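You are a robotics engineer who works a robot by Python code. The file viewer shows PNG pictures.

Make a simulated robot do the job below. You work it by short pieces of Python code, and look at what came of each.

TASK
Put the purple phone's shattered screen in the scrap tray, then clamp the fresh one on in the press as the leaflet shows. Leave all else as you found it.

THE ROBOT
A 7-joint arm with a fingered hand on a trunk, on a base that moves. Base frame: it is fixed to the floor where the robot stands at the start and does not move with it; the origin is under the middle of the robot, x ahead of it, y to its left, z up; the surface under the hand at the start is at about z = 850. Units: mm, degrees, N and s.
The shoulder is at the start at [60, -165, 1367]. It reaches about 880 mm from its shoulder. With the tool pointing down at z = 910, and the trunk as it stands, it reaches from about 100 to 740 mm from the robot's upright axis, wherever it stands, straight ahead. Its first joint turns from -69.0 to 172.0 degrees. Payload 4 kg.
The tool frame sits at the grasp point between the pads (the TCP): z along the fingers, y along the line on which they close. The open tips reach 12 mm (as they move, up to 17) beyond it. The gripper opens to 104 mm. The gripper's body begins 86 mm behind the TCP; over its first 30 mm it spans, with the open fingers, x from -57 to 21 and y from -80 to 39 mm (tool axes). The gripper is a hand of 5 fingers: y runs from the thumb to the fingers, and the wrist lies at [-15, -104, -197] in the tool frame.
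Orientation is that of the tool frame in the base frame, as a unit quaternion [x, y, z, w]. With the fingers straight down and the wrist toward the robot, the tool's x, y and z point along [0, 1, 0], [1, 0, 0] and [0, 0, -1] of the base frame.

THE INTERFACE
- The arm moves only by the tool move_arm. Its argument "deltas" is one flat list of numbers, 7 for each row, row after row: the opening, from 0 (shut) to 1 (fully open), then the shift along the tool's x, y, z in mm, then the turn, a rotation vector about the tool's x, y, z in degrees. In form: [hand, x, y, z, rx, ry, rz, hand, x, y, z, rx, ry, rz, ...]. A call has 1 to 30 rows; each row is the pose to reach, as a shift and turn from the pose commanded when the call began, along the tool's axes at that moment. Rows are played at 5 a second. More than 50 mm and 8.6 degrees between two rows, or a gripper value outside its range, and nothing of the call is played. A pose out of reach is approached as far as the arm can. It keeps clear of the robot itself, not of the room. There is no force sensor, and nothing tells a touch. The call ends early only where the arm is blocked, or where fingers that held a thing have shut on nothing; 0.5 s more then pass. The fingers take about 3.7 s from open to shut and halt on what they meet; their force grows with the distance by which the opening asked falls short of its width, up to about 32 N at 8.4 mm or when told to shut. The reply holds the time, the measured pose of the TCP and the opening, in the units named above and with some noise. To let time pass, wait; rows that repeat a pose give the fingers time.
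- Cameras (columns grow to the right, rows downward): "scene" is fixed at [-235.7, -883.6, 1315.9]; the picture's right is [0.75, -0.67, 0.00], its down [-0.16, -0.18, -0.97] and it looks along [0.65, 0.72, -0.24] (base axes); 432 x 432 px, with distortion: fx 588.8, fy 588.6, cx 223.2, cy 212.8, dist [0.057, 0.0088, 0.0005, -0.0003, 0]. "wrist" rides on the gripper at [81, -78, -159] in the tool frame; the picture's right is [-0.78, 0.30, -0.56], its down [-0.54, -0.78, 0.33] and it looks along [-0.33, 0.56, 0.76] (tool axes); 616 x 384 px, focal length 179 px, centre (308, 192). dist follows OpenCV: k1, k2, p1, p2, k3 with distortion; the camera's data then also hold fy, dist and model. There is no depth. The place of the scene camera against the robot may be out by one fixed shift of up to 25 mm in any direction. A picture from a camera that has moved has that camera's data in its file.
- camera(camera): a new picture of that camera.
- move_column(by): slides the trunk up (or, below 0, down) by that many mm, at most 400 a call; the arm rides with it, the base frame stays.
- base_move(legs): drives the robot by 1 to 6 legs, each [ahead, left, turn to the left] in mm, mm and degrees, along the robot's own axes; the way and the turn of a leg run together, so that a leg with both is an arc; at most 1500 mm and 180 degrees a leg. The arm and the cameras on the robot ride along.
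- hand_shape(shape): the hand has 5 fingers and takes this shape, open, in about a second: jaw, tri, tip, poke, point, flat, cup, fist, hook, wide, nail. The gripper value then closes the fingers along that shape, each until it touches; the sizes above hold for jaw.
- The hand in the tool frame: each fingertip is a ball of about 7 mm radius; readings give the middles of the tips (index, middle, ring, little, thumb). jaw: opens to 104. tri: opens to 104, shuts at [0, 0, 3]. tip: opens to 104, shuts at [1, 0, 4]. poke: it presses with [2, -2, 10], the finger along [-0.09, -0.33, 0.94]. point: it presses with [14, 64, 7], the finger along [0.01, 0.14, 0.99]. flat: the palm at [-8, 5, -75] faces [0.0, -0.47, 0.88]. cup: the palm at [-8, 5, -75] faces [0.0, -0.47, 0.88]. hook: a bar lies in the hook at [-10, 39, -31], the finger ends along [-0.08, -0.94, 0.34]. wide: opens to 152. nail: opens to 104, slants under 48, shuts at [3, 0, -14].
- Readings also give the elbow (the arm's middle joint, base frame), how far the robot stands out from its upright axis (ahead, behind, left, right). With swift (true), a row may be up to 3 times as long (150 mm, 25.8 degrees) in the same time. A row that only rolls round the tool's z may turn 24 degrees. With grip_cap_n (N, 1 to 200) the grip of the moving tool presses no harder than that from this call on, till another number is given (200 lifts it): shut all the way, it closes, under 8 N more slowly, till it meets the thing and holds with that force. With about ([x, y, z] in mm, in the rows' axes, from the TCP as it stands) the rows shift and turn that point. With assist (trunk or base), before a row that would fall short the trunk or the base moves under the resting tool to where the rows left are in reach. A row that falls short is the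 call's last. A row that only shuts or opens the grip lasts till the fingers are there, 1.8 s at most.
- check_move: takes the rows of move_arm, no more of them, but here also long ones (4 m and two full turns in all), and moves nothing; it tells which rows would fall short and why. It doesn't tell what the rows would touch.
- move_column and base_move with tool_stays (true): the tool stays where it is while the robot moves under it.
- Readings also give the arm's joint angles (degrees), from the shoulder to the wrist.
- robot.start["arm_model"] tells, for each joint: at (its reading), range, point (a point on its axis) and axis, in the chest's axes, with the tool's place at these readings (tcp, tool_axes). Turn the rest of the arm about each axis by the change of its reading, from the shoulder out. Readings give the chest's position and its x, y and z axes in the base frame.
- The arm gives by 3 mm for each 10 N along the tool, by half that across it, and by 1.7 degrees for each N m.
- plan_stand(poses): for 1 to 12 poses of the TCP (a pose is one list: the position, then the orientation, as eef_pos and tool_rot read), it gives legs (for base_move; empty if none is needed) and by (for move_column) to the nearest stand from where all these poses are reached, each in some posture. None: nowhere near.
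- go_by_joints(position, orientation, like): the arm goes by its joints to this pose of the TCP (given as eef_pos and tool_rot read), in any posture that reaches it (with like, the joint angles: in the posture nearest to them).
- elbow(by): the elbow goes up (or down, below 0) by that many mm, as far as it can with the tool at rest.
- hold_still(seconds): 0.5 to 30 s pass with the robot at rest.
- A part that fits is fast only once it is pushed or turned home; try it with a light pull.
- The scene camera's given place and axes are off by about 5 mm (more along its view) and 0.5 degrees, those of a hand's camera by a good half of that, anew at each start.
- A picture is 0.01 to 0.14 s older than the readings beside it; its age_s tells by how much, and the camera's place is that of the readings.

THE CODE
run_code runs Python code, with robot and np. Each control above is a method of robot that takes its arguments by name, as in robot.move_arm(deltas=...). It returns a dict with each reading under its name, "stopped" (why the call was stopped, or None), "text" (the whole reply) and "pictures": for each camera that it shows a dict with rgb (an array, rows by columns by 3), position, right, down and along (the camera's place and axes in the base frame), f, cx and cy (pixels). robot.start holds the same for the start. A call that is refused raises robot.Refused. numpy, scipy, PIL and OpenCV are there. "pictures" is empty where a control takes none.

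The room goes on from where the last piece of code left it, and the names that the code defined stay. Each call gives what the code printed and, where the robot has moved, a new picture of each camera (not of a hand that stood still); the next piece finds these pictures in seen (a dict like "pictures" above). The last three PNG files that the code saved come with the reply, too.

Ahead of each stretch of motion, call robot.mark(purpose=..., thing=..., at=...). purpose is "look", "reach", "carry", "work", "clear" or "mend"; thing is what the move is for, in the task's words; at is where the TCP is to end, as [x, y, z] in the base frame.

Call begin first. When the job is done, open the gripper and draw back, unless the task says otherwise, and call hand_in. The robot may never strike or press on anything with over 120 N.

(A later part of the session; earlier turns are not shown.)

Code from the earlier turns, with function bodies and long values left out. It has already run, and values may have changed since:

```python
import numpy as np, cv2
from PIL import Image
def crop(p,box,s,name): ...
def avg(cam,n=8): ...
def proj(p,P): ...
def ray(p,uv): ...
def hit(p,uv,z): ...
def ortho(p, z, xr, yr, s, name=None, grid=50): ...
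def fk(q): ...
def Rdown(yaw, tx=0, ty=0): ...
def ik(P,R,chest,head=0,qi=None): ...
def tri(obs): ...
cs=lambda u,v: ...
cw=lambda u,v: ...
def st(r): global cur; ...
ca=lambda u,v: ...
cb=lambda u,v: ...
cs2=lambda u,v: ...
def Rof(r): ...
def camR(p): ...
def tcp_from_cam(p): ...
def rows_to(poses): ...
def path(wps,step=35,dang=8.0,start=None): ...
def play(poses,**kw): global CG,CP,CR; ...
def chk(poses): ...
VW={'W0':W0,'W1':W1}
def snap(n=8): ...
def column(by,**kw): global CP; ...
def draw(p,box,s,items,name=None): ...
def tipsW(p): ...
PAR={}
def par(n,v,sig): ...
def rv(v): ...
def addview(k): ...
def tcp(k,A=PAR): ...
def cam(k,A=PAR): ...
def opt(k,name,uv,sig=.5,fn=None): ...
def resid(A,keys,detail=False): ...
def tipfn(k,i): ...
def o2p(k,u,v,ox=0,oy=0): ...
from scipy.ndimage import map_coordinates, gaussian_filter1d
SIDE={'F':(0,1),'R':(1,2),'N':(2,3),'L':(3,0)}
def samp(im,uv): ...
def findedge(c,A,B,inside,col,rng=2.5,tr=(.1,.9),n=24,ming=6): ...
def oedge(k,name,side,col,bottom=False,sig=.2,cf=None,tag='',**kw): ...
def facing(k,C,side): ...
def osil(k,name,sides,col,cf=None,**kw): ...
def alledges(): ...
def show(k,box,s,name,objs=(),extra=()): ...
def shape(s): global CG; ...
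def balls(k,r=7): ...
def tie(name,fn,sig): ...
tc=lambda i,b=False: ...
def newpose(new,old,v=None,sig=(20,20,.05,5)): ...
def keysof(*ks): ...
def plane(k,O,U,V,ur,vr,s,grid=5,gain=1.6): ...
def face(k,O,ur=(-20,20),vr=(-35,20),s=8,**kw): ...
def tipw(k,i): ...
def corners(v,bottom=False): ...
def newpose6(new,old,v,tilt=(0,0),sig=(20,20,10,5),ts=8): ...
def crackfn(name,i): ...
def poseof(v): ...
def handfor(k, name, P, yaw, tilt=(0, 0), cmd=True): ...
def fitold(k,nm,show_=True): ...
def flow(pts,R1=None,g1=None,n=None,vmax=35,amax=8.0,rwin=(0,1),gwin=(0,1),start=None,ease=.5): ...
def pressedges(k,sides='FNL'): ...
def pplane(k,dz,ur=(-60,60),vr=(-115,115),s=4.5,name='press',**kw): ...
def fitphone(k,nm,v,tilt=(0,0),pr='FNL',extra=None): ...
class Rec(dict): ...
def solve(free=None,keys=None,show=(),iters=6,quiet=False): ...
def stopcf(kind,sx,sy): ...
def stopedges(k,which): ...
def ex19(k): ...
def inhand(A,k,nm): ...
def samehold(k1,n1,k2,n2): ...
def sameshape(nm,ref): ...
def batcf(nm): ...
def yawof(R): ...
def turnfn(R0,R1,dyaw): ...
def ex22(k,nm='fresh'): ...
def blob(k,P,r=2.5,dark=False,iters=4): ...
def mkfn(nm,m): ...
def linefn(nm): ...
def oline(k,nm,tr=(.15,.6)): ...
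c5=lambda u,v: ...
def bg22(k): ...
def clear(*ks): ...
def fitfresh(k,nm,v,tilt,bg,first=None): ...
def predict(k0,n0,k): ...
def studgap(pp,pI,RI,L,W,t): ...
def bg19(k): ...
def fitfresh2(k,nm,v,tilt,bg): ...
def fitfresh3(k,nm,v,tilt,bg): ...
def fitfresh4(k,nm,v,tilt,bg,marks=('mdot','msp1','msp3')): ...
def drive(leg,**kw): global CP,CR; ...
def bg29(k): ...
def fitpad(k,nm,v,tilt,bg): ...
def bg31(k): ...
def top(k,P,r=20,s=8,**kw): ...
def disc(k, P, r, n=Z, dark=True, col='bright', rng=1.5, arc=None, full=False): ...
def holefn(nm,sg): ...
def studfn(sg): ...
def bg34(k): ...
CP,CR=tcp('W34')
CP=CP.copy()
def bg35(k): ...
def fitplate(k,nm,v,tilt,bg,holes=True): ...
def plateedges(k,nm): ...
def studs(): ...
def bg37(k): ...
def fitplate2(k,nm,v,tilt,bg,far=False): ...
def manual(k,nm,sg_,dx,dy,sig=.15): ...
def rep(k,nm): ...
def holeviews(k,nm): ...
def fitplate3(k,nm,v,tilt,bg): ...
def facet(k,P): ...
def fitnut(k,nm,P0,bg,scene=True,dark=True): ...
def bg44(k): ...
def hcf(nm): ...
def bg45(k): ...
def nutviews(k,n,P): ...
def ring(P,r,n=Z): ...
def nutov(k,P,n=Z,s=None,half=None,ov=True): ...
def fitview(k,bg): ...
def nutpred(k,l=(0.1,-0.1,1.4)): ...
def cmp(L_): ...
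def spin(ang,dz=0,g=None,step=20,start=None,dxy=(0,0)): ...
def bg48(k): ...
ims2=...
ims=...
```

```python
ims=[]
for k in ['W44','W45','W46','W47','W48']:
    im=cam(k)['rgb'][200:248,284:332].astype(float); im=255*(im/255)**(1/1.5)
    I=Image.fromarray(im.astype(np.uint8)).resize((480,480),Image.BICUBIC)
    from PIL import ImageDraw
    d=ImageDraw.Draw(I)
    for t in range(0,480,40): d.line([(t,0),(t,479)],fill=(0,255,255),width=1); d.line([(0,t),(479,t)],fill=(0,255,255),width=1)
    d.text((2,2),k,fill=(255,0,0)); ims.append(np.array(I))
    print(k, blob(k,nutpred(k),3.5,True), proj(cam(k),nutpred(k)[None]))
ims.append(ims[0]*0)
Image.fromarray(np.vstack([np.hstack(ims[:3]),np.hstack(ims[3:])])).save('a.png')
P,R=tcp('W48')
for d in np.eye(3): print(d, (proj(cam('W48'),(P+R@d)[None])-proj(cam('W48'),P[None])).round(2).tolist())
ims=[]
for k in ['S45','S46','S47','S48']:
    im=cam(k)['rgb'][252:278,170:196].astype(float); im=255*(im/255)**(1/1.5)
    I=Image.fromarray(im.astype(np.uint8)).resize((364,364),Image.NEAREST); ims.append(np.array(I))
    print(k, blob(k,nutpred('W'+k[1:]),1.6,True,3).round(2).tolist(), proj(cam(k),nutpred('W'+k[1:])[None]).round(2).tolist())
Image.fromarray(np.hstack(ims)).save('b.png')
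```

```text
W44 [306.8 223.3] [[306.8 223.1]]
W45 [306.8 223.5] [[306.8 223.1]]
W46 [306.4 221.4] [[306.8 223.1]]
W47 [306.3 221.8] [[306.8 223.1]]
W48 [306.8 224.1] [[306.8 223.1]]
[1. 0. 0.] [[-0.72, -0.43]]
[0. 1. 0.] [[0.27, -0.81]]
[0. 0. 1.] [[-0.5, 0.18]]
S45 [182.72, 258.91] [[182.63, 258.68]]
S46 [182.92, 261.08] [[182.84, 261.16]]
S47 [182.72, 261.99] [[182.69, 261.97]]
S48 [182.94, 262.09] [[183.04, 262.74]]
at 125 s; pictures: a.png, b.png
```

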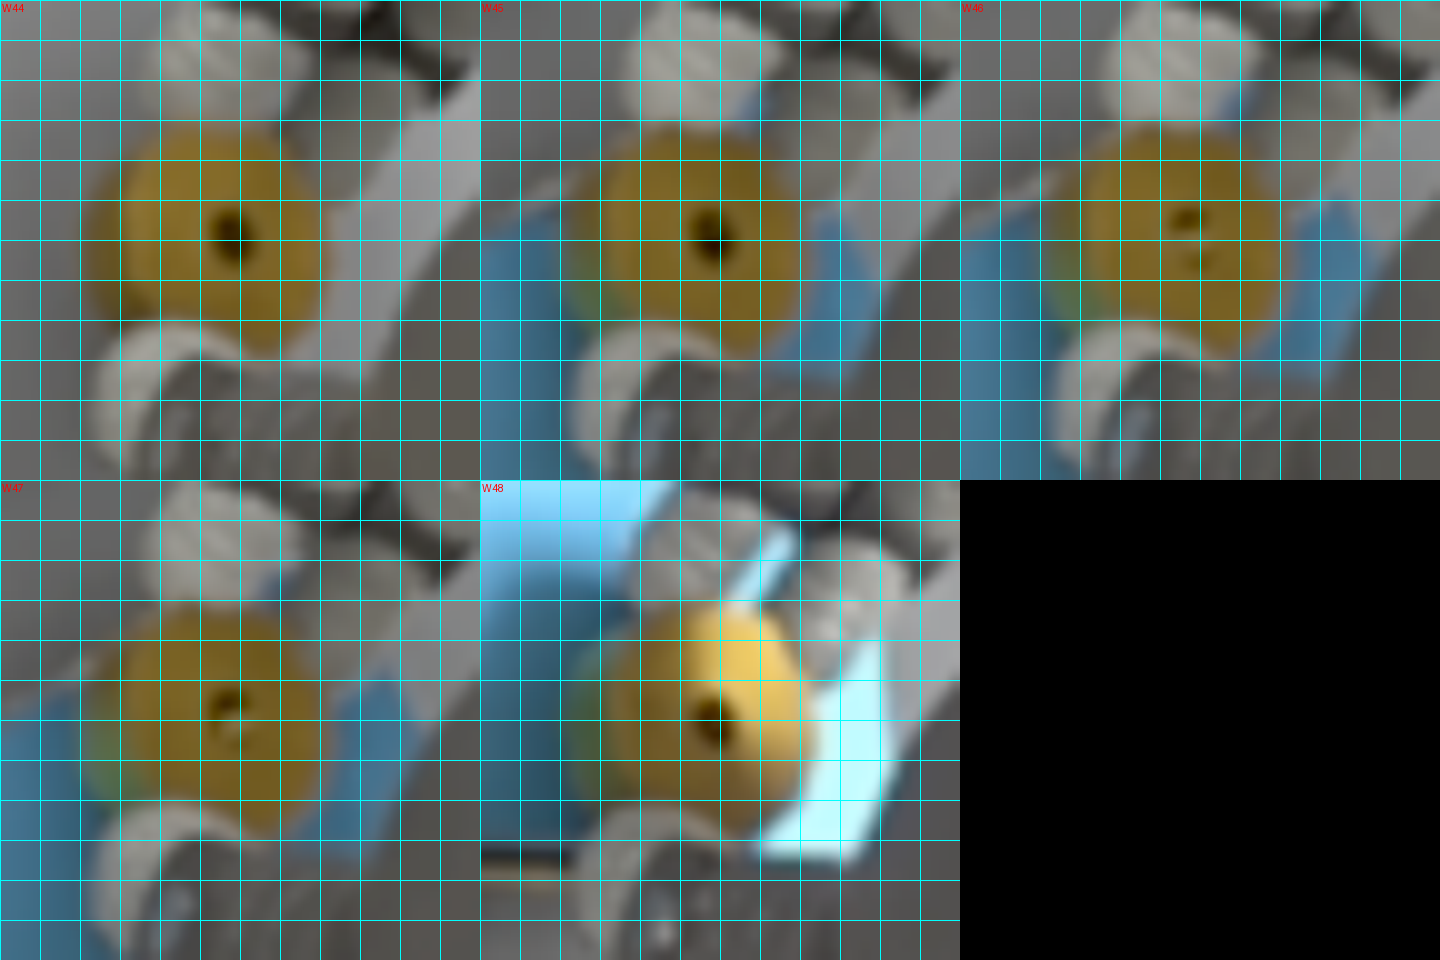

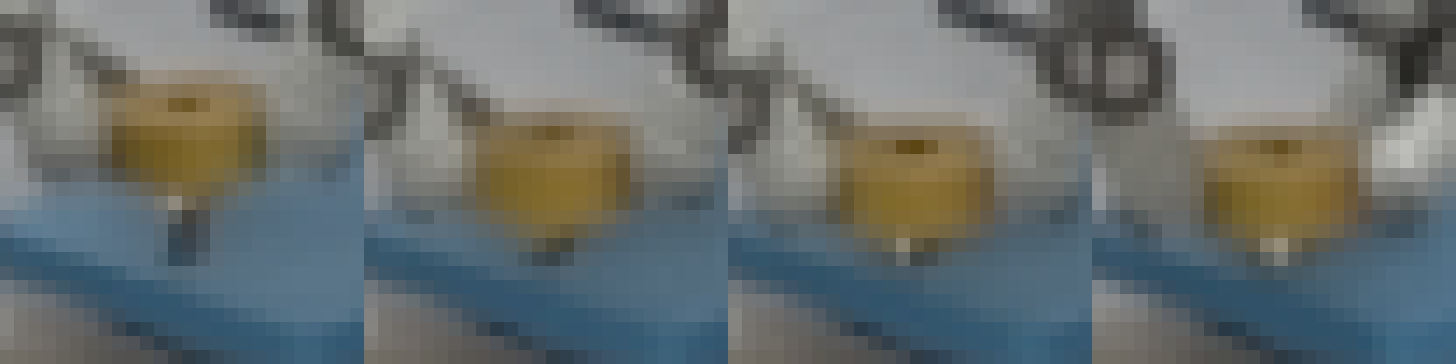

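```python
robot.mark(purpose='work',thing='first nut of the press',at=[496.4,67.0,899.4])
ps=spin(30,dz=-2.8,step=6,dxy=(-0.2,-0.5))
print(chk(ps))
r=play(ps,grip_cap_n=10)
w,s=snap(); addview('W49')
def bg48(k):
    osil(k,'handle','FRNL','dark',cf=hcf('plate42'),rng=1.8,tr=(.2,.8),n=12)
    oedge(k,'press','L','bright',sig=.2,n=40,tr=(.05,.95),rng=1.8); osil(k,'plate42','R','blue',sig=.3,tr=(.1,.45)); osil(k,'plate42','F','blue',sig=.3,tr=(.12,.35))
fitnut('W49','nut49',nutpred('W49'),bg48)
cmp([('45',PAR['nut45']),('47',nutpred('W47')),('48',PAR['nut48']),('49',PAR['nut49'])])
show('W49',(238,72,378,272),5,'c.png',objs=['plate42','press'])
```

```text
every row is in reach
fingertips at the last pose, as now bent (base frame): [[513.0, 59.0, 895.0], [500.0, 48.0, 895.0], [474.0, 53.0, 964.0], [464.0, 46.0, 969.0], [484.0, 80.0, 896.0]]
None
t 126.5 pos [496.7, 65.4, 900.7] rot [0.94, 0.341, 0.003, 0.003] w 20.9 stopped None
  q [76.1, 24.8, -104.0, 125.0, 53.3, -116.3, 155.7] base [108.1, 91.1, 4.8] chest [107.3, 89.8, 1232.8]
  rows 5 meas-cmd [ 0.3 -1.6  1.3] [-0.21, -0.44, -0.12]
  tips [[8.5, 15.8, 3.9], [-9.5, 16.2, 3.6], [-24.5, -4.5, -65.4], [-37.6, -4.9, -69.6], [0.6, -18.7, 3.4]]
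view 49
rms 0.94 n 18 bad []
vW49 [0.56, 0.69, 0.09, 0.01, 0.03, 0.2] +- [0.17, 0.18, 0.28, 0.08, 0.07, 0.06]
nut49 [495.89, 65.88, 901.81] +- [0.21, 0.31, 0.37]
act-cmd [-0.2 -1.2  2.6] in hand [-0.22, -0.3, 0.15]
at 126 s; pictures: scene, wrist, a.png, b.png, c.png
```

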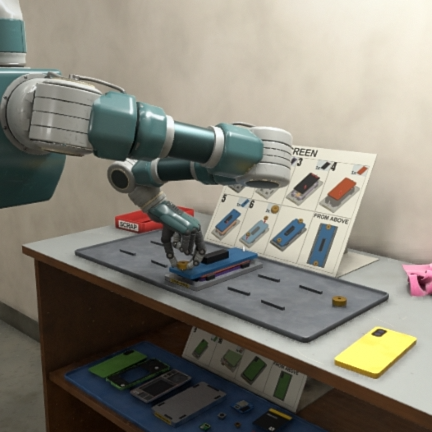

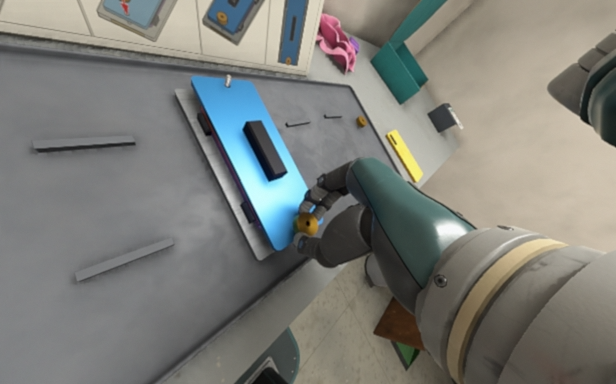

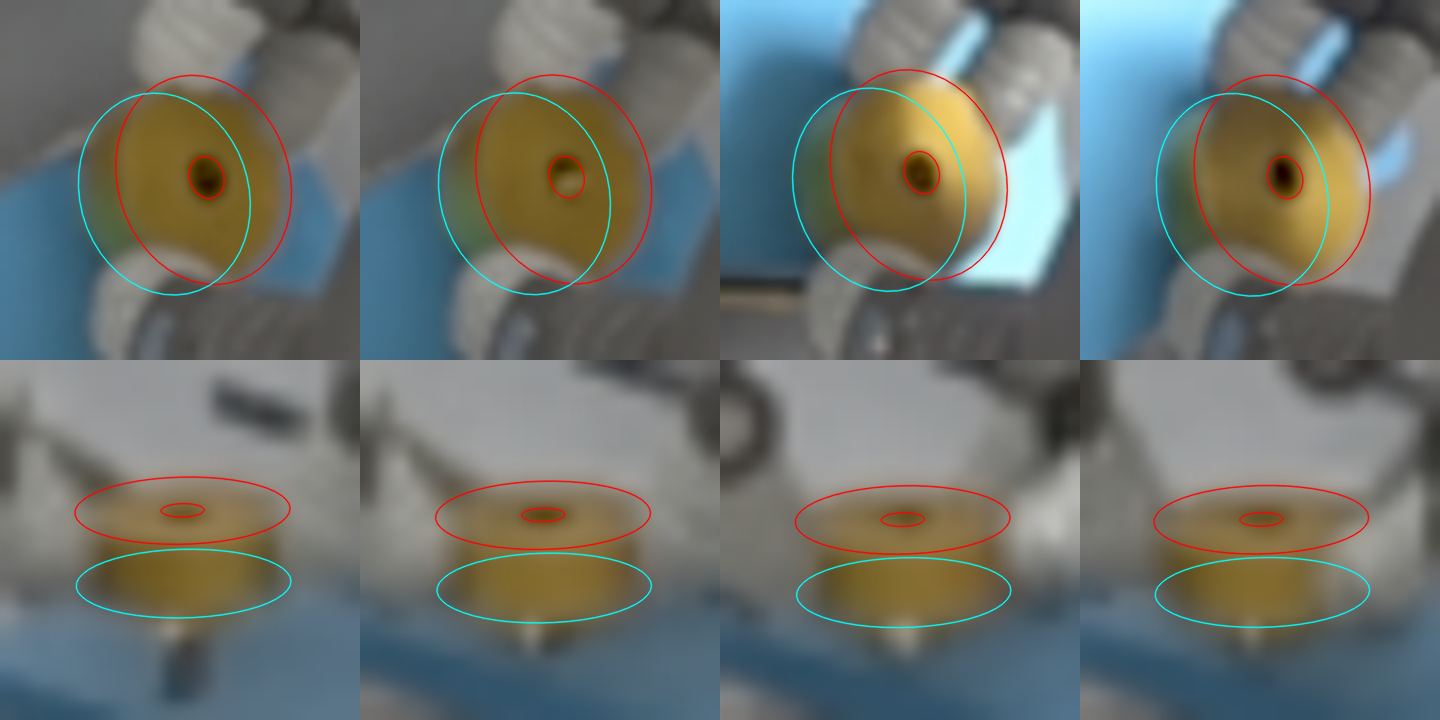

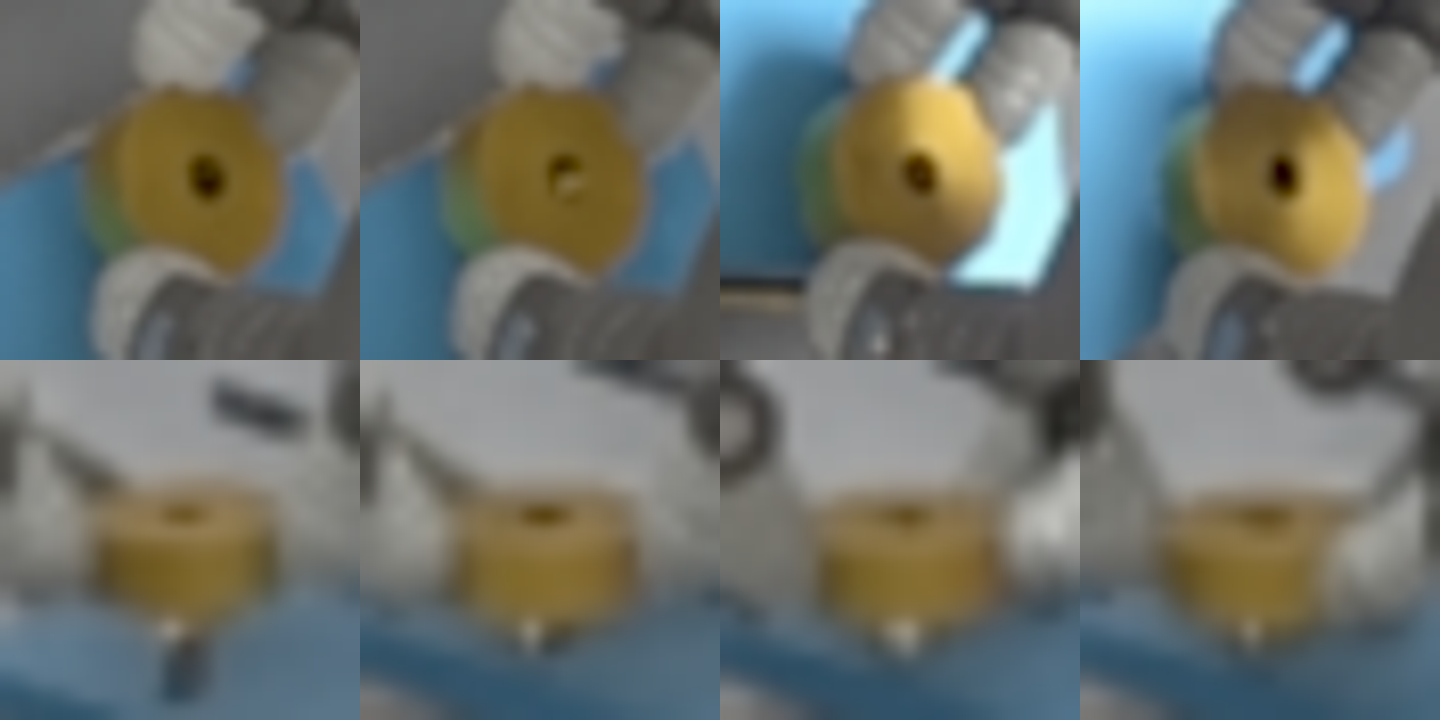

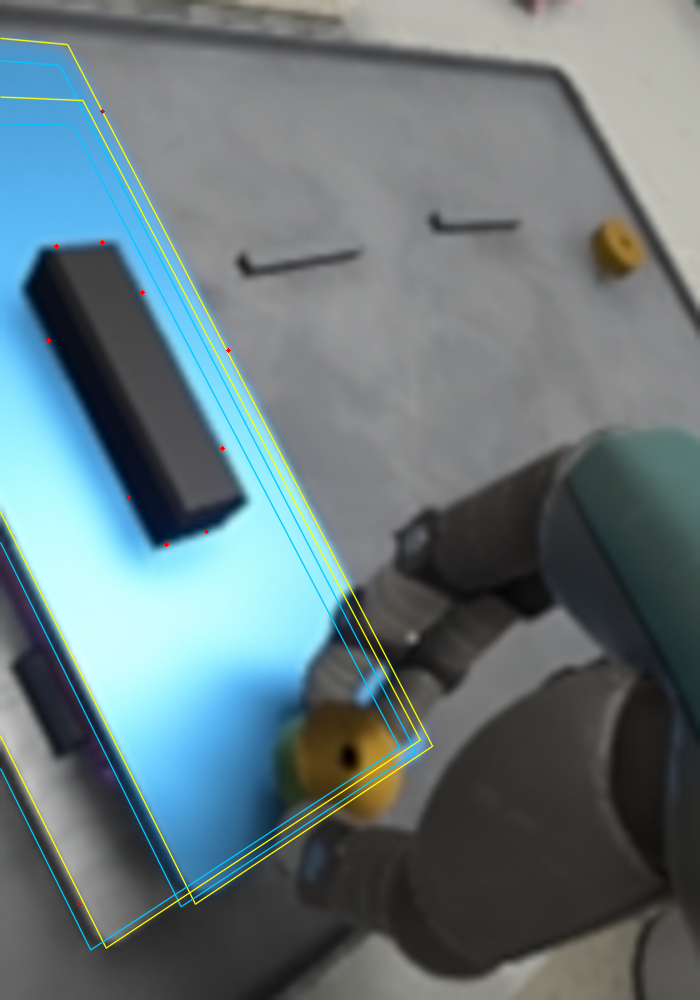

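```python
robot.mark(purpose='work',thing='first nut of the press',at=[496.5,67.2,903.2])
p0=[(CP.copy(),CR,0.42)]
ps=p0+spin(-180,dz=903.2-CP[2],step=18,start=p0[-1],dxy=(0.1,0.2))
print(chk(ps))
r=play(ps)
w,s=snap(); addview('W50')
fitview('W50',bg45)
print(blob('S50',PAR['nut49'],1.6,True,3))
cmp([('47',nutpred('W47')),('48',PAR['nut48']),('49',PAR['nut49']),('50',PAR['nut49'])])
nutviews('W50','nut49',PAR['nut49'])
```

```text
every row is in reach
fingertips at the last pose, as now bent (base frame): [[479.0, 73.0, 899.0], [493.0, 84.0, 899.0], [518.0, 79.0, 968.0], [528.0, 86.0, 973.0], [508.0, 52.0, 900.0]]
None
t 130.8 pos [494.6, 64.2, 902.5] rot [-0.341, 0.94, 0.0, 0.0] w 44.0 stopped None
  q [92.8, 43.8, -117.4, 108.2, 124.5, -52.5, -81.8] base [108.1, 91.1, 4.8] chest [108.0, 88.9, 1233.4]
  rows 11 meas-cmd [-1.9 -3.  -0.7] [0.0, 0.0, -0.12]
  tips [[9.0, 28.0, 4.1], [-9.8, 28.5, 3.9], [-25.4, -7.0, -55.5], [-35.4, -8.5, -61.7], [0.3, -29.6, 2.6]]
view 50
no edge ('W50', 'pressR')
rms 0.62 n 22 bad []
vW50 [0.19, 1.52, 0.31, 0.0, 0.05, 0.06] +- [0.12, 0.14, 0.22, 0.08, 0.07, 0.05]
tcp [495.02, 65.34, 902.88] act-cmd [-1.49, -1.85, -0.32]
[182.9 262.2]
at 131 s; pictures: scene, wrist, b.png, a.png
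```

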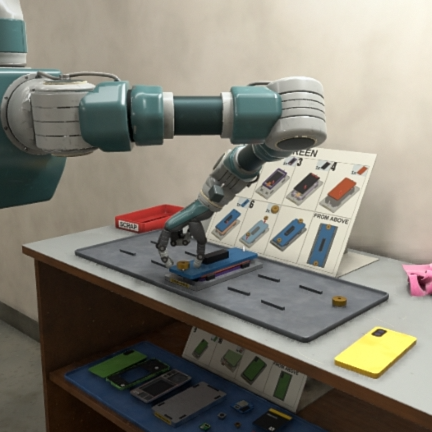

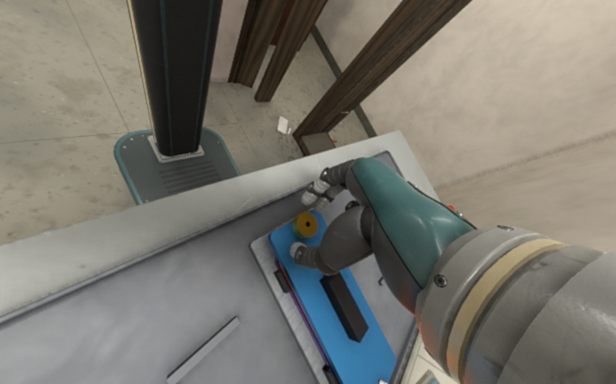

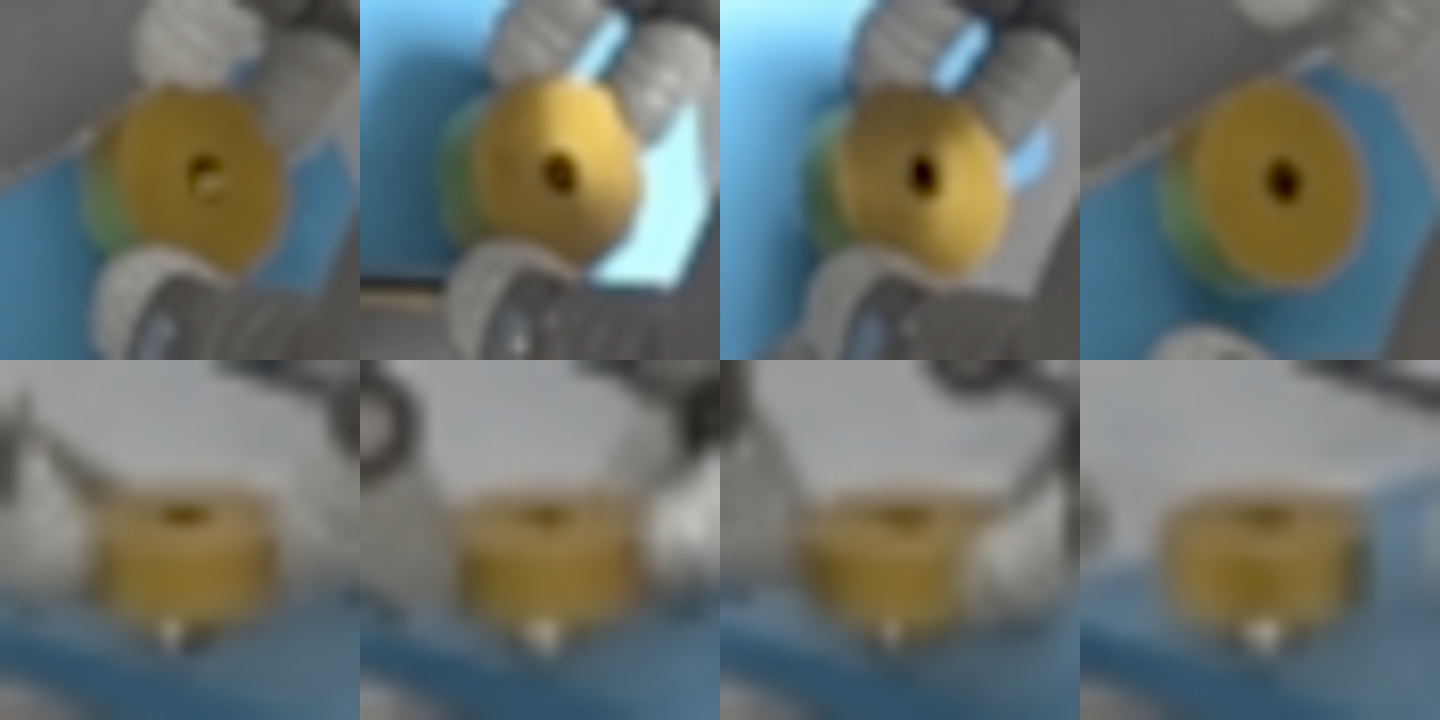

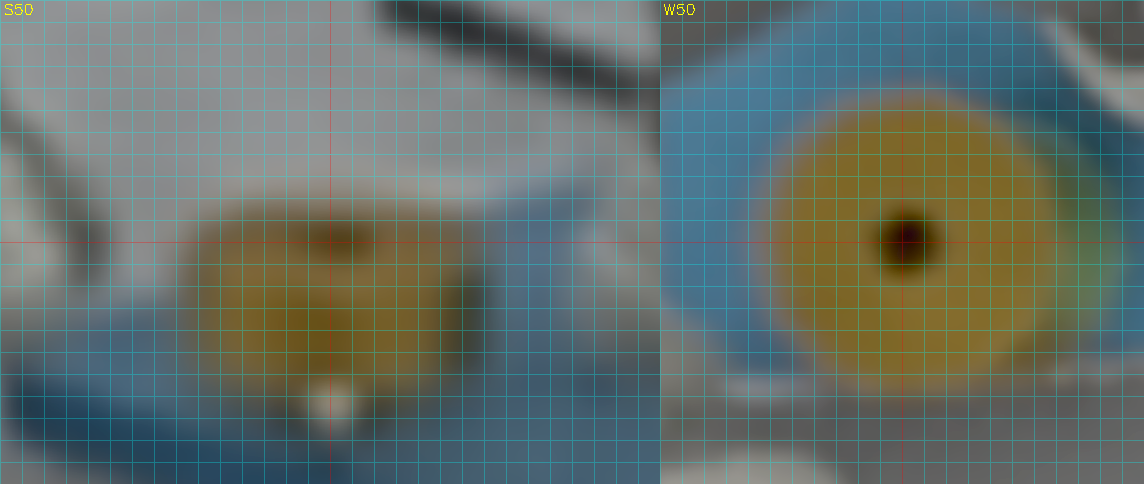

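```python
fitnut('W50','nut50',PAR['nut49'],bg45); print(facet('W50',PAR['nut50']))
robot.mark(purpose='work',thing='first nut of the press',at=[496.4,67.0,900.2])
p0=[(CP.copy(),CR,0.0)]
p1=spin(10,dz=-1.2,step=10,start=p0[-1],dxy=(0.4,0.0))
ps=p0+p1+spin(170,dz=-1.8,step=10,start=p1[-1],dxy=(-0.5,-0.2))
print(chk(ps))
r=play(ps,grip_cap_n=10)
w,s=snap(); addview('W51')
fitnut('W51','nut51',nutpred('W51'),bg48)
for k in ['48','49','50','51']: print(k,blob('S'+k,PAR['nut'+k],1.6,True,3).round(2).tolist(),PAR['nut'+k].round(2).tolist())
cmp([('48',PAR['nut49']),('49',PAR['nut49']),('50',PAR['nut49']),('51',PAR['nut49'])])
```

```text
rms 0.58 n 26 bad []
vW50 [0.2, 1.52, 0.28, 0.01, 0.04, 0.07] +- [0.11, 0.14, 0.21, 0.08, 0.07, 0.05]
nut50 [495.79, 65.01, 902.31] +- [0.18, 0.42, 0.51]
act-cmd [-1.5 -1.9 -0.3] in hand [-0.38, -0.74, 0.55]
(np.float64(14.12), np.float64(0.08), 'face normal at', np.float64(10.1))
would fall short: row 19 (row 19: joint 7 at its end (1 is at the shoulder); short by 0.0 mm and 35.0 degrees; another posture of the arm reaches the last pose; with assist the robot looks for a place from which the rows are in reach)
fingertips at the last pose, as now bent (base frame): [[521.0, 50.0, 896.0], [508.0, 38.0, 896.0], [472.0, 55.0, 955.0], [463.0, 50.0, 962.0], [477.0, 89.0, 897.0]]
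None
t 136.2 pos [496.3, 66.4, 903.0] rot [0.939, 0.343, 0.003, 0.001] w 20.6 stopped None
  q [76.3, 25.1, -104.2, 125.2, 53.1, -115.6, 155.6] base [108.1, 91.1, 4.8] chest [107.1, 91.1, 1233.7]
  rows 19 meas-cmd [-0.1 -0.6  2.8] [0.01, -0.36, 0.13]
  tips [[8.9, 15.6, 3.5], [-8.3, 16.2, 3.9], [-26.4, -5.1, -65.3], [-37.1, -4.6, -70.6], [-0.2, -18.6, 3.1]]
view 51
rms 0.89 n 18 bad []
vW51 [0.36, 0.43, -0.18, 0.01, 0.06, 0.18] +- [0.17, 0.18, 0.27, 0.08, 0.07, 0.06]
nut51 [495.96, 65.6, 900.95] +- [0.21, 0.31, 0.37]
act-cmd [ 0.1 -1.2  1.8] in hand [-0.55, -0.2, 1.02]
48 [182.94, 262.09] [496.2, 65.98, 901.68]
49 [182.8, 262.16] [495.89, 65.88, 901.81]
50 [182.89, 262.16] [495.79, 65.01, 902.31]
51 [183.0, 262.56] [495.96, 65.6, 900.95]
at 136 s; pictures: scene, wrist, a.png, b.png
```

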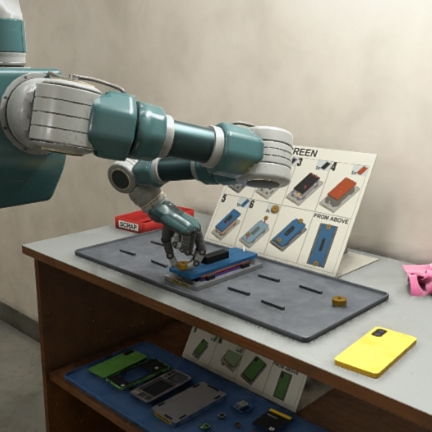

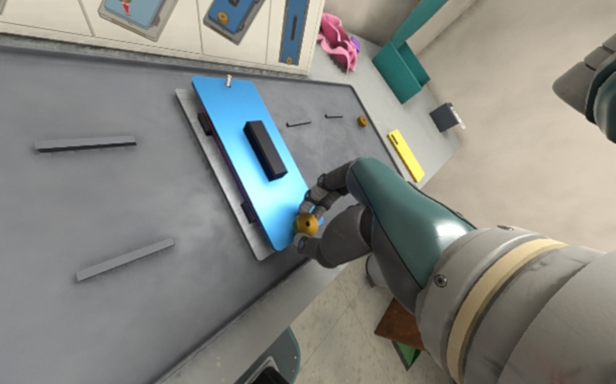

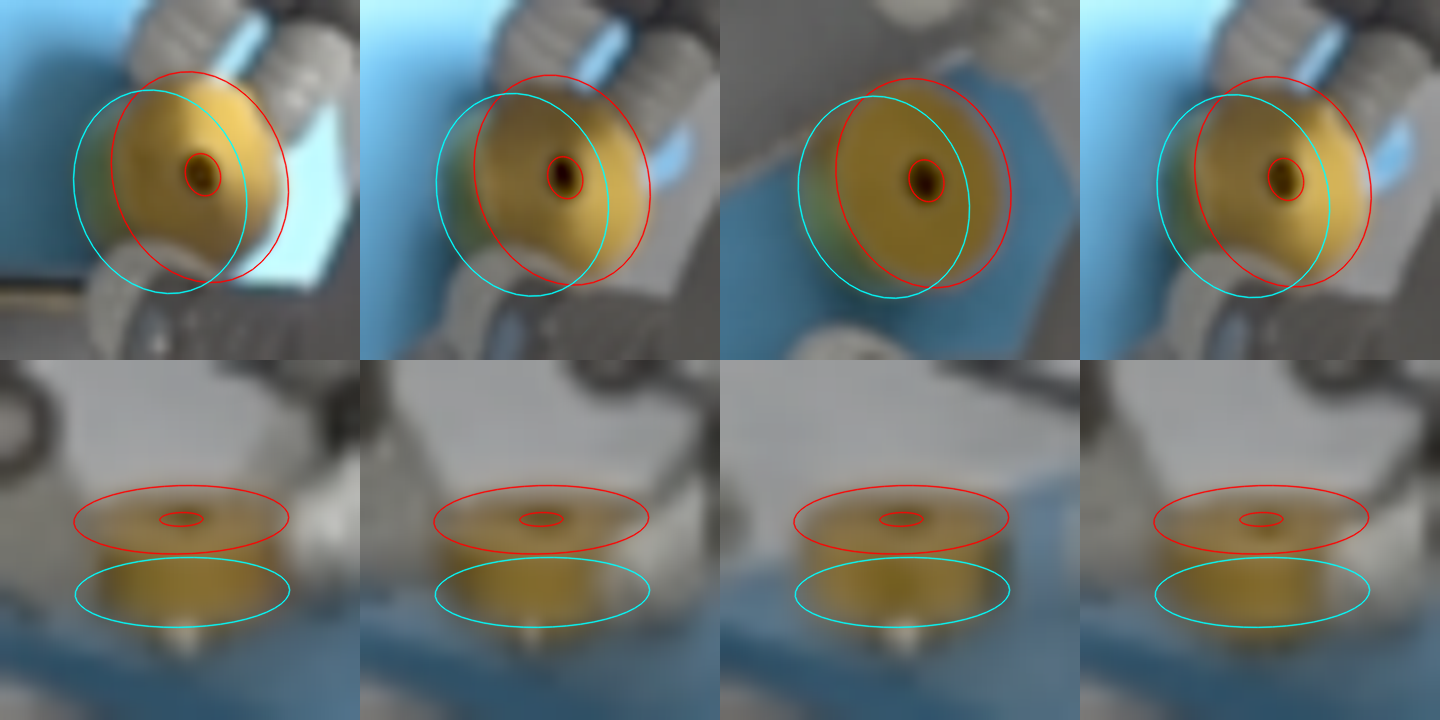

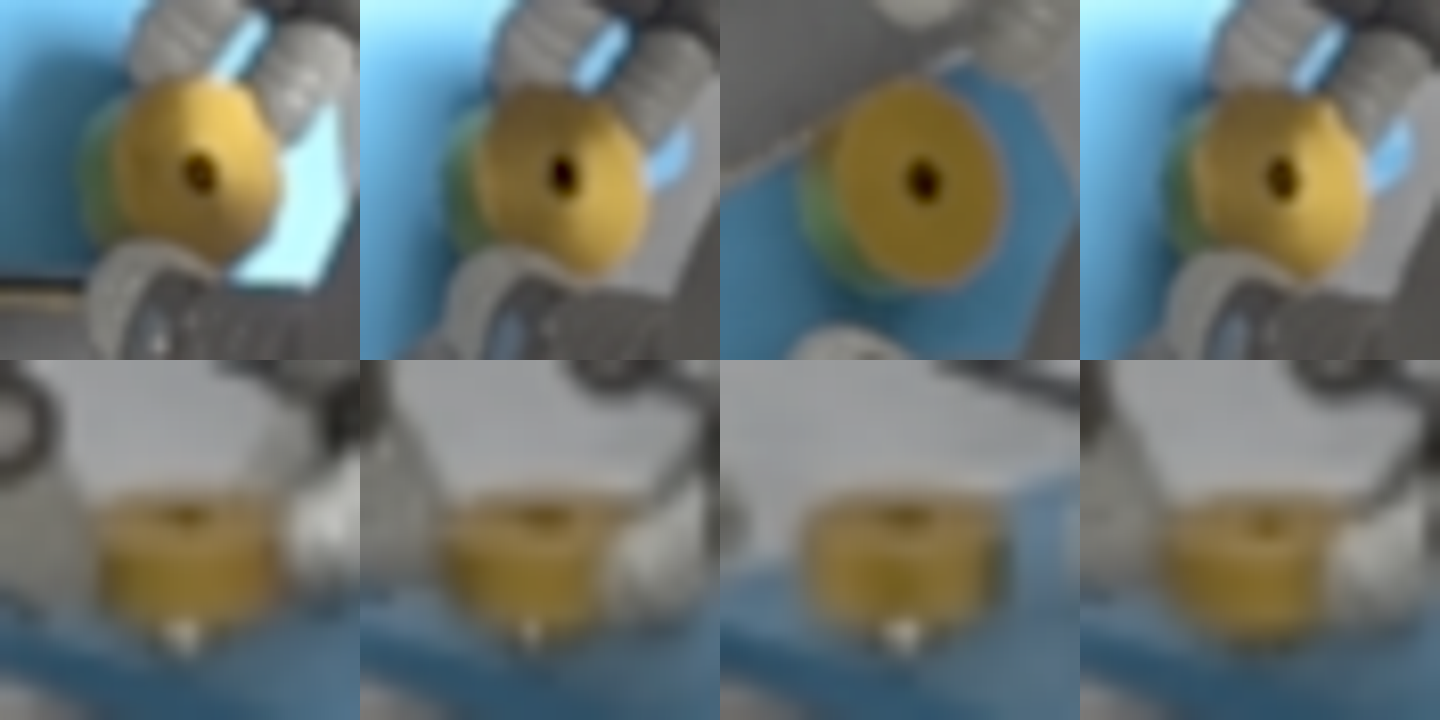

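```python
def stroke(Pgrip,ang=180,feed=1.6,gopen=0.42,cap=10,dxy=(-0.4,-0.2),back=None,sb=20,sf=12):
    p0=[(CP.copy(),CR,gopen)]; d=np.array(Pgrip)-CP
    p1=spin(-(back or ang),dz=d[2],step=sb,start=p0[-1],dxy=d[:2])
    p2=[(p1[-1][0],p1[-1][1],0.0)]
    p3=spin(ang,dz=-feed,step=sf,start=p2[-1],dxy=dxy)
    return play(p0+p1+p2+p3,grip_cap_n=cap)
def after(bg,ref):
    w,s=snap(); n=str(len(VW)-1); addview('W'+n); fitnut('W'+n,'nut'+n,nutpred('W'+n),bg)
    print('scene blob',blob('S'+n,PAR['nut'+n],1.6,True,3).round(2).tolist(),'facet',facet('W'+n,PAR['nut'+n]))
    cmp([(str(int(n)-i),ref) for i in (3,2,1,0)]); return n
robot.mark(purpose='work',thing='first nut of the press',at=[496.4,67.0,901.1])
r=stroke([496.8,67.2,902.7])
n=after(bg48,PAR['nut49'])
```

```text
t 145.1 pos [495.9, 66.2, 903.2] rot [0.94, 0.341, 0.006, 0.001] w 17.5 stopped None
  q [76.1, 25.1, -103.9, 125.4, 52.9, -116.2, 155.9] base [108.1, 91.1, 4.8] chest [107.5, 91.3, 1231.6]
  rows 26 meas-cmd [-0.5 -0.8  2.1] [0.13, -0.69, -0.12]
  tips [[9.4, 16.0, 3.4], [-8.9, 15.1, 4.0], [-24.7, -3.6, -64.3], [-37.2, -6.0, -70.6], [-0.6, -18.5, 3.1]]
view 52
rms 0.99 n 18 bad [(('W52', 'pressL'), [-3.3, 1.3])]
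vW52 [0.0, 0.43, -0.72, -0.0, 0.12, 0.19] +- [0.17, 0.18, 0.27, 0.08, 0.07, 0.06]
nut52 [495.78, 65.62, 900.44] +- [0.21, 0.31, 0.36]
act-cmd [-0.3 -1.1  0.8] in hand [-0.43, -0.03, 1.47]
scene blob [182.8, 262.84] facet (np.float64(14.27), np.float64(0.26), 'face normal at', np.float64(13.0))
at 145 s; pictures: scene, wrist, a.png, b.png
```

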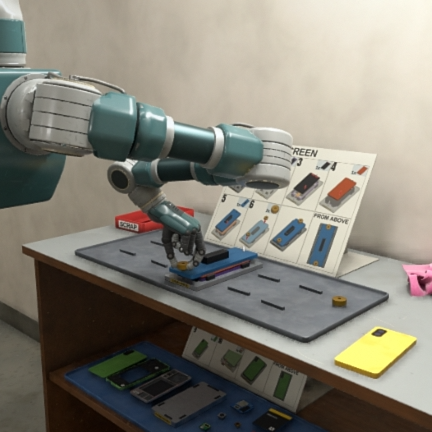

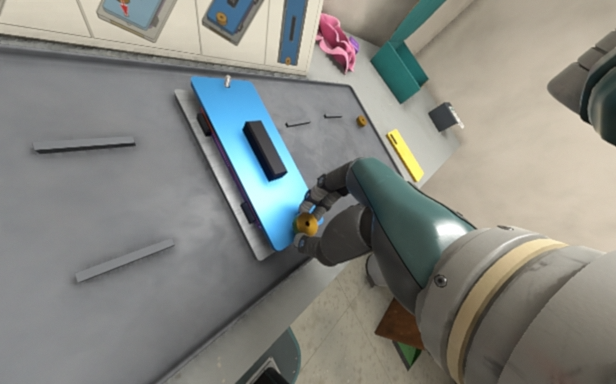

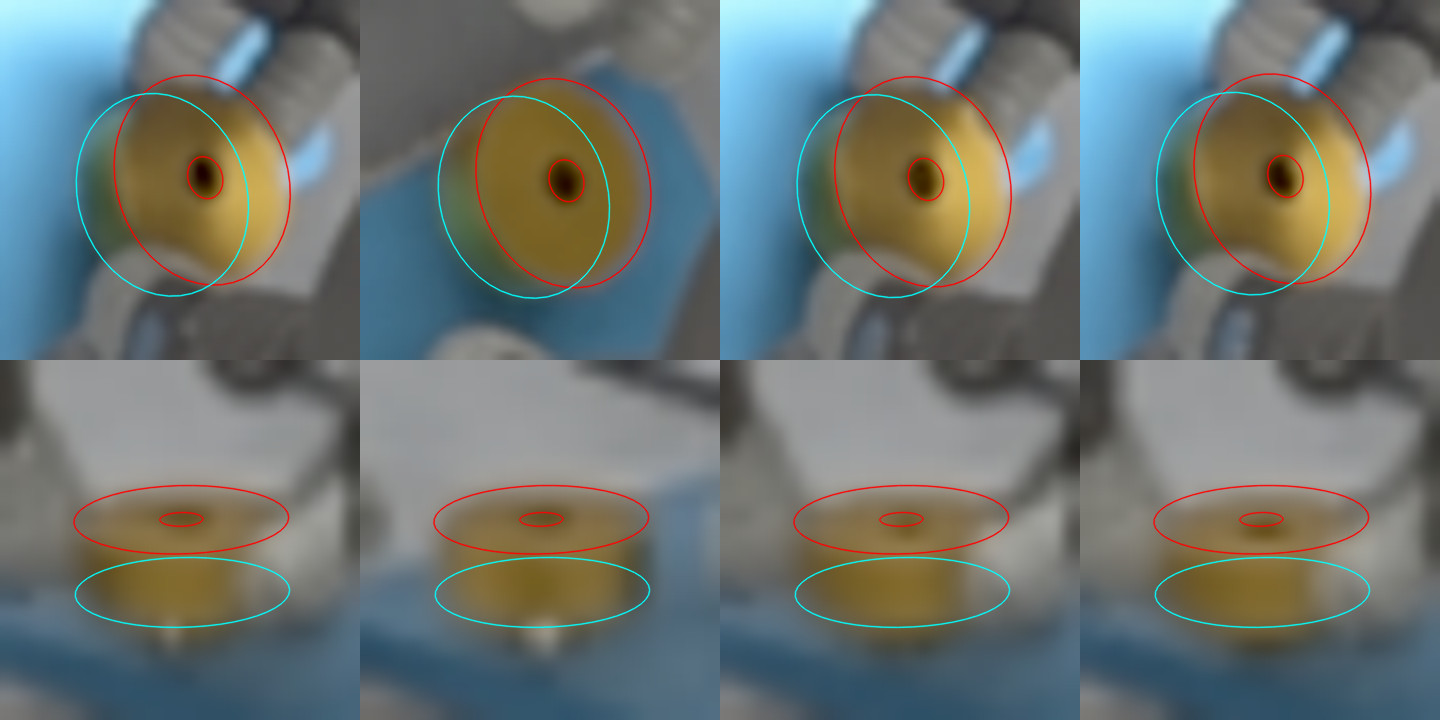

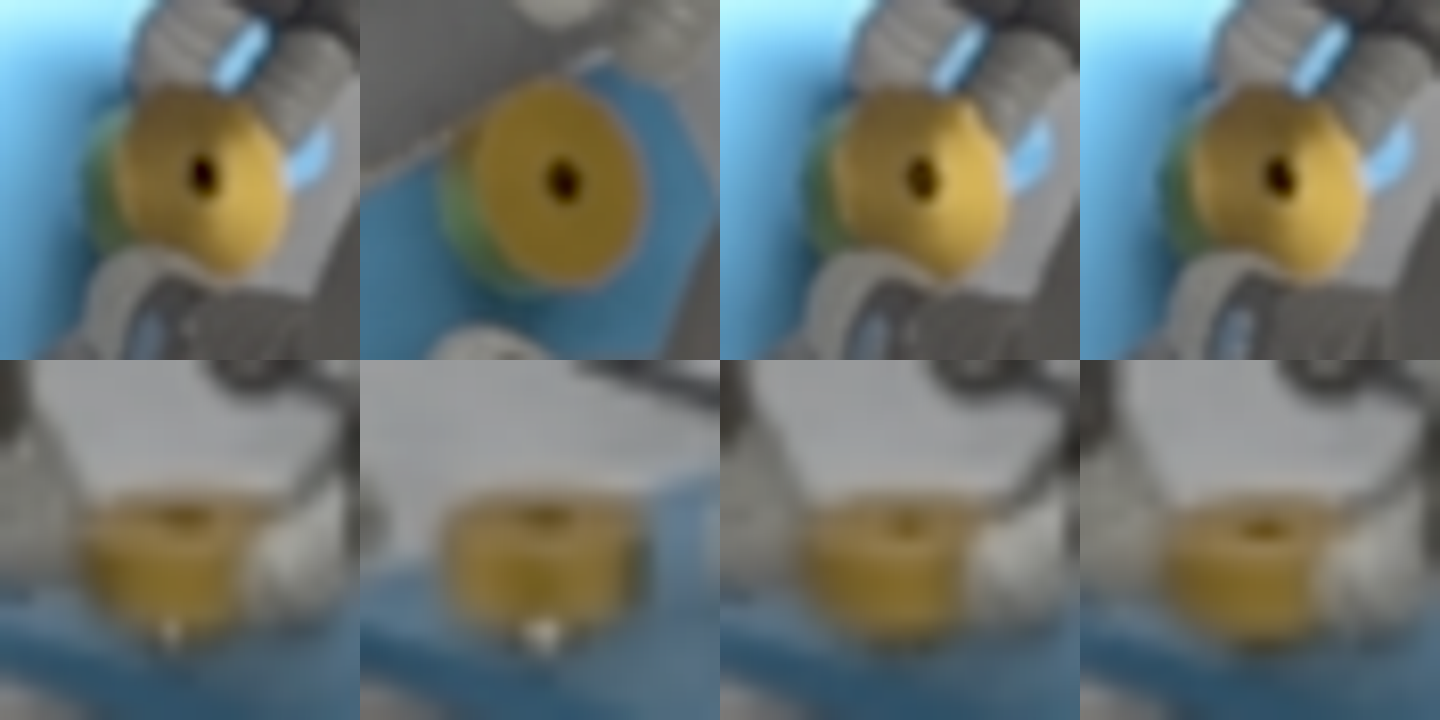

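```python
np.set_printoptions(linewidth=200,suppress=True)
for k in ['S47','S48','S49','S50','S51','S52']:
    im=cam(k)['rgb'].astype(float)
    g=im[257:274,180:186].mean(1)
    print(k,'lum',np.round(g.mean(1)).astype(int).tolist())
for k in ['S47','S48','S49','S50','S51','S52']:
    im=cam(k)['rgb'].astype(float)
    g=im[257:274,180:186].mean(1); y=g[:,0]-g[:,2]
    print(k,'yel',np.round(y).astype(int).tolist())
def nutv(k,P,hw=2.5):
    c=cam(k); u,v=proj(c,P[None])[0]; vs=np.arange(v-6,v+12,.05); us=np.arange(u-hw,u+hw+.01,.5); U,V=np.meshgrid(us,vs)
    im=c['rgb'].astype(float); y=map_coordinates(im[...,0]-im[...,2],[V,U],order=3).mean(1)
    i=y.argmax(); a=y[:20].mean(); b=y[-20:].mean(); yt=y[(vs>v)&(vs<v+1.2)].mean()
    vt=np.interp((a+yt)/2,np.maximum.accumulate(y[:i]),vs[:i]); vb=np.interp(-(b+y[i])/2,np.maximum.accumulate(-y[i:]),vs[i:])
    return round(vt,2),round(vb,2)
for k in ['S46','S47','S48','S49','S50','S51','S52']: print(k,nutv(k,PAR['nut51']))
print('S45',nutv('S45',PAR['nut45']))
c=cam('S52'); P=PAR['stipN'].copy(); d=P-c['position']; d[2]=0; d/=np.linalg.norm(d)
for z in (909.8,902,901,900,898,896): print(z,proj(c,np.array([[*(P+14*d)[:2],z],[*P[:2],z]]))[:,1].round(2))
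for z in (898,890,888,886,884): print(z,proj(c,np.array([[*(P-14*d)[:2],z]]))[:,1].round(2))
P=PAR['nutF']; d=P-c['position']; d[2]=0; d/=np.linalg.norm(d)
print('F',nutv('S52',P),proj(c,np.array([P+14*d,P,[*(P-14*d)[:2],853.3],[*(P-14*d)[:2],855.3]]))[:,1].round(2))
```

```text
S47 lum [123, 125, 126, 106, 75, 53, 72, 71, 62, 61, 62, 61, 56, 49, 54, 52, 49]
S48 lum [125, 127, 130, 116, 81, 57, 70, 72, 61, 59, 60, 62, 66, 55, 50, 47, 46]
S49 lum [124, 125, 128, 117, 81, 54, 67, 72, 61, 58, 59, 61, 54, 45, 46, 45, 45]
S50 lum [122, 123, 125, 113, 78, 54, 64, 69, 59, 55, 56, 60, 67, 54, 52, 49, 49]
S51 lum [124, 125, 128, 124, 85, 64, 65, 75, 63, 57, 58, 59, 48, 40, 46, 45, 44]
S52 lum [124, 125, 127, 128, 90, 68, 59, 78, 66, 58, 58, 59, 51, 39, 43, 42, 43]
S47 yel [-4, -2, 5, 20, 38, 52, 62, 68, 72, 72, 66, 48, 20, -8, -28, -40, -46]
S48 yel [-4, -3, 2, 16, 36, 51, 61, 68, 71, 71, 66, 50, 22, -6, -25, -37, -44]
S49 yel [-4, -4, 2, 15, 34, 50, 60, 65, 68, 68, 64, 50, 24, -3, -23, -35, -42]
S50 yel [-4, -3, 2, 15, 34, 49, 58, 64, 68, 68, 63, 47, 21, -5, -25, -38, -45]
S51 yel [-4, -4, 0, 12, 32, 50, 60, 65, 68, 68, 66, 55, 31, 1, -22, -36, -43]
S52 yel [-4, -4, -1, 9, 28, 47, 58, 64, 67, 68, 66, 58, 36, 6, -20, -34, -42]
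S46 (np.float64(260.0), np.float64(268.66))
S47 (np.float64(260.5), np.float64(269.26))
S48 (np.float64(260.68), np.float64(269.33))
S49 (np.float64(260.69), np.float64(269.45))
S50 (np.float64(260.67), np.float64(269.41))
S51 (np.float64(260.83), np.float64(269.64))
S52 (np.float64(260.93), np.float64(269.81))
S45 (np.float64(257.01), np.float64(265.8))
909.8 [256.7 258.7]
902 [260.1 262.2]
901 [260.6 262.6]
900 [261.  263.1]
898 [261.9 264. ]
896 [262.8 264.9]
898 [266.1]
890 [269.7]
888 [270.6]
886 [271.5]
884 [272.4]
F (np.float64(295.85), np.float64(304.87)) [295.6 298.2 307.6 306.7]
at 145 s; pictures: none, as the robot has not moved
```

```python
def after(bg,ref,ns=16):
    w,s=snap(ns); n=str(len(VW)-1); addview('W'+n); fitnut('W'+n,'nut'+n,nutpred('W'+n),bg)
    print('scene blob',blob('S'+n,PAR['nut'+n],1.6,True,3).round(2).tolist(),'facet',facet('W'+n,PAR['nut'+n]))
    for i in (3,2,1,0):
        k='S%d'%(int(n)-i); a,b=nutv(k,ref); print(k,a,b,'mean',round((a+b)/2,3))
    cmp([(str(int(n)-i),ref) for i in (3,2,1,0)]); return n
robot.mark(purpose='work',thing='first nut of the press',at=[496.4,67.0,902.3])
r=stroke([496.8,67.2,902.5],feed=0.2)
n=after(bg48,PAR['nut51'])
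```

```text
t 153.8 pos [494.5, 64.9, 901.2] rot [0.94, 0.341, 0.005, 0.0] w 18.9 stopped None
  q [76.2, 25.2, -104.0, 125.4, 53.2, -115.8, 156.0] base [108.1, 91.1, 4.8] chest [107.8, 90.8, 1232.0]
  rows 26 meas-cmd [-1.9 -2.1 -1.1] [0.2, -0.54, -0.12]
  tips [[9.4, 16.0, 3.4], [-8.9, 15.1, 4.0], [-24.8, -5.2, -65.2], [-36.3, -5.3, -71.4], [-0.5, -19.1, 3.2]]
view 53
rms 0.82 n 18 bad []
vW53 [0.46, 0.19, -0.42, -0.0, 0.08, 0.13] +- [0.17, 0.17, 0.27, 0.08, 0.07, 0.06]
nut53 [495.9, 65.77, 900.17] +- [0.21, 0.31, 0.37]
act-cmd [-0.6 -1.9 -1.1] in hand [0.49, -0.44, 1.02]
scene blob [183.02, 262.88] facet (np.float64(14.26), np.float64(0.27), 'face normal at', np.float64(13.5))
S50 260.67 269.41 mean 265.04
S51 260.83 269.64 mean 265.235
S52 260.93 269.81 mean 265.37
S53 261.16 270.02 mean 265.59
at 154 s; pictures: scene, wrist, a.png, b.png
```

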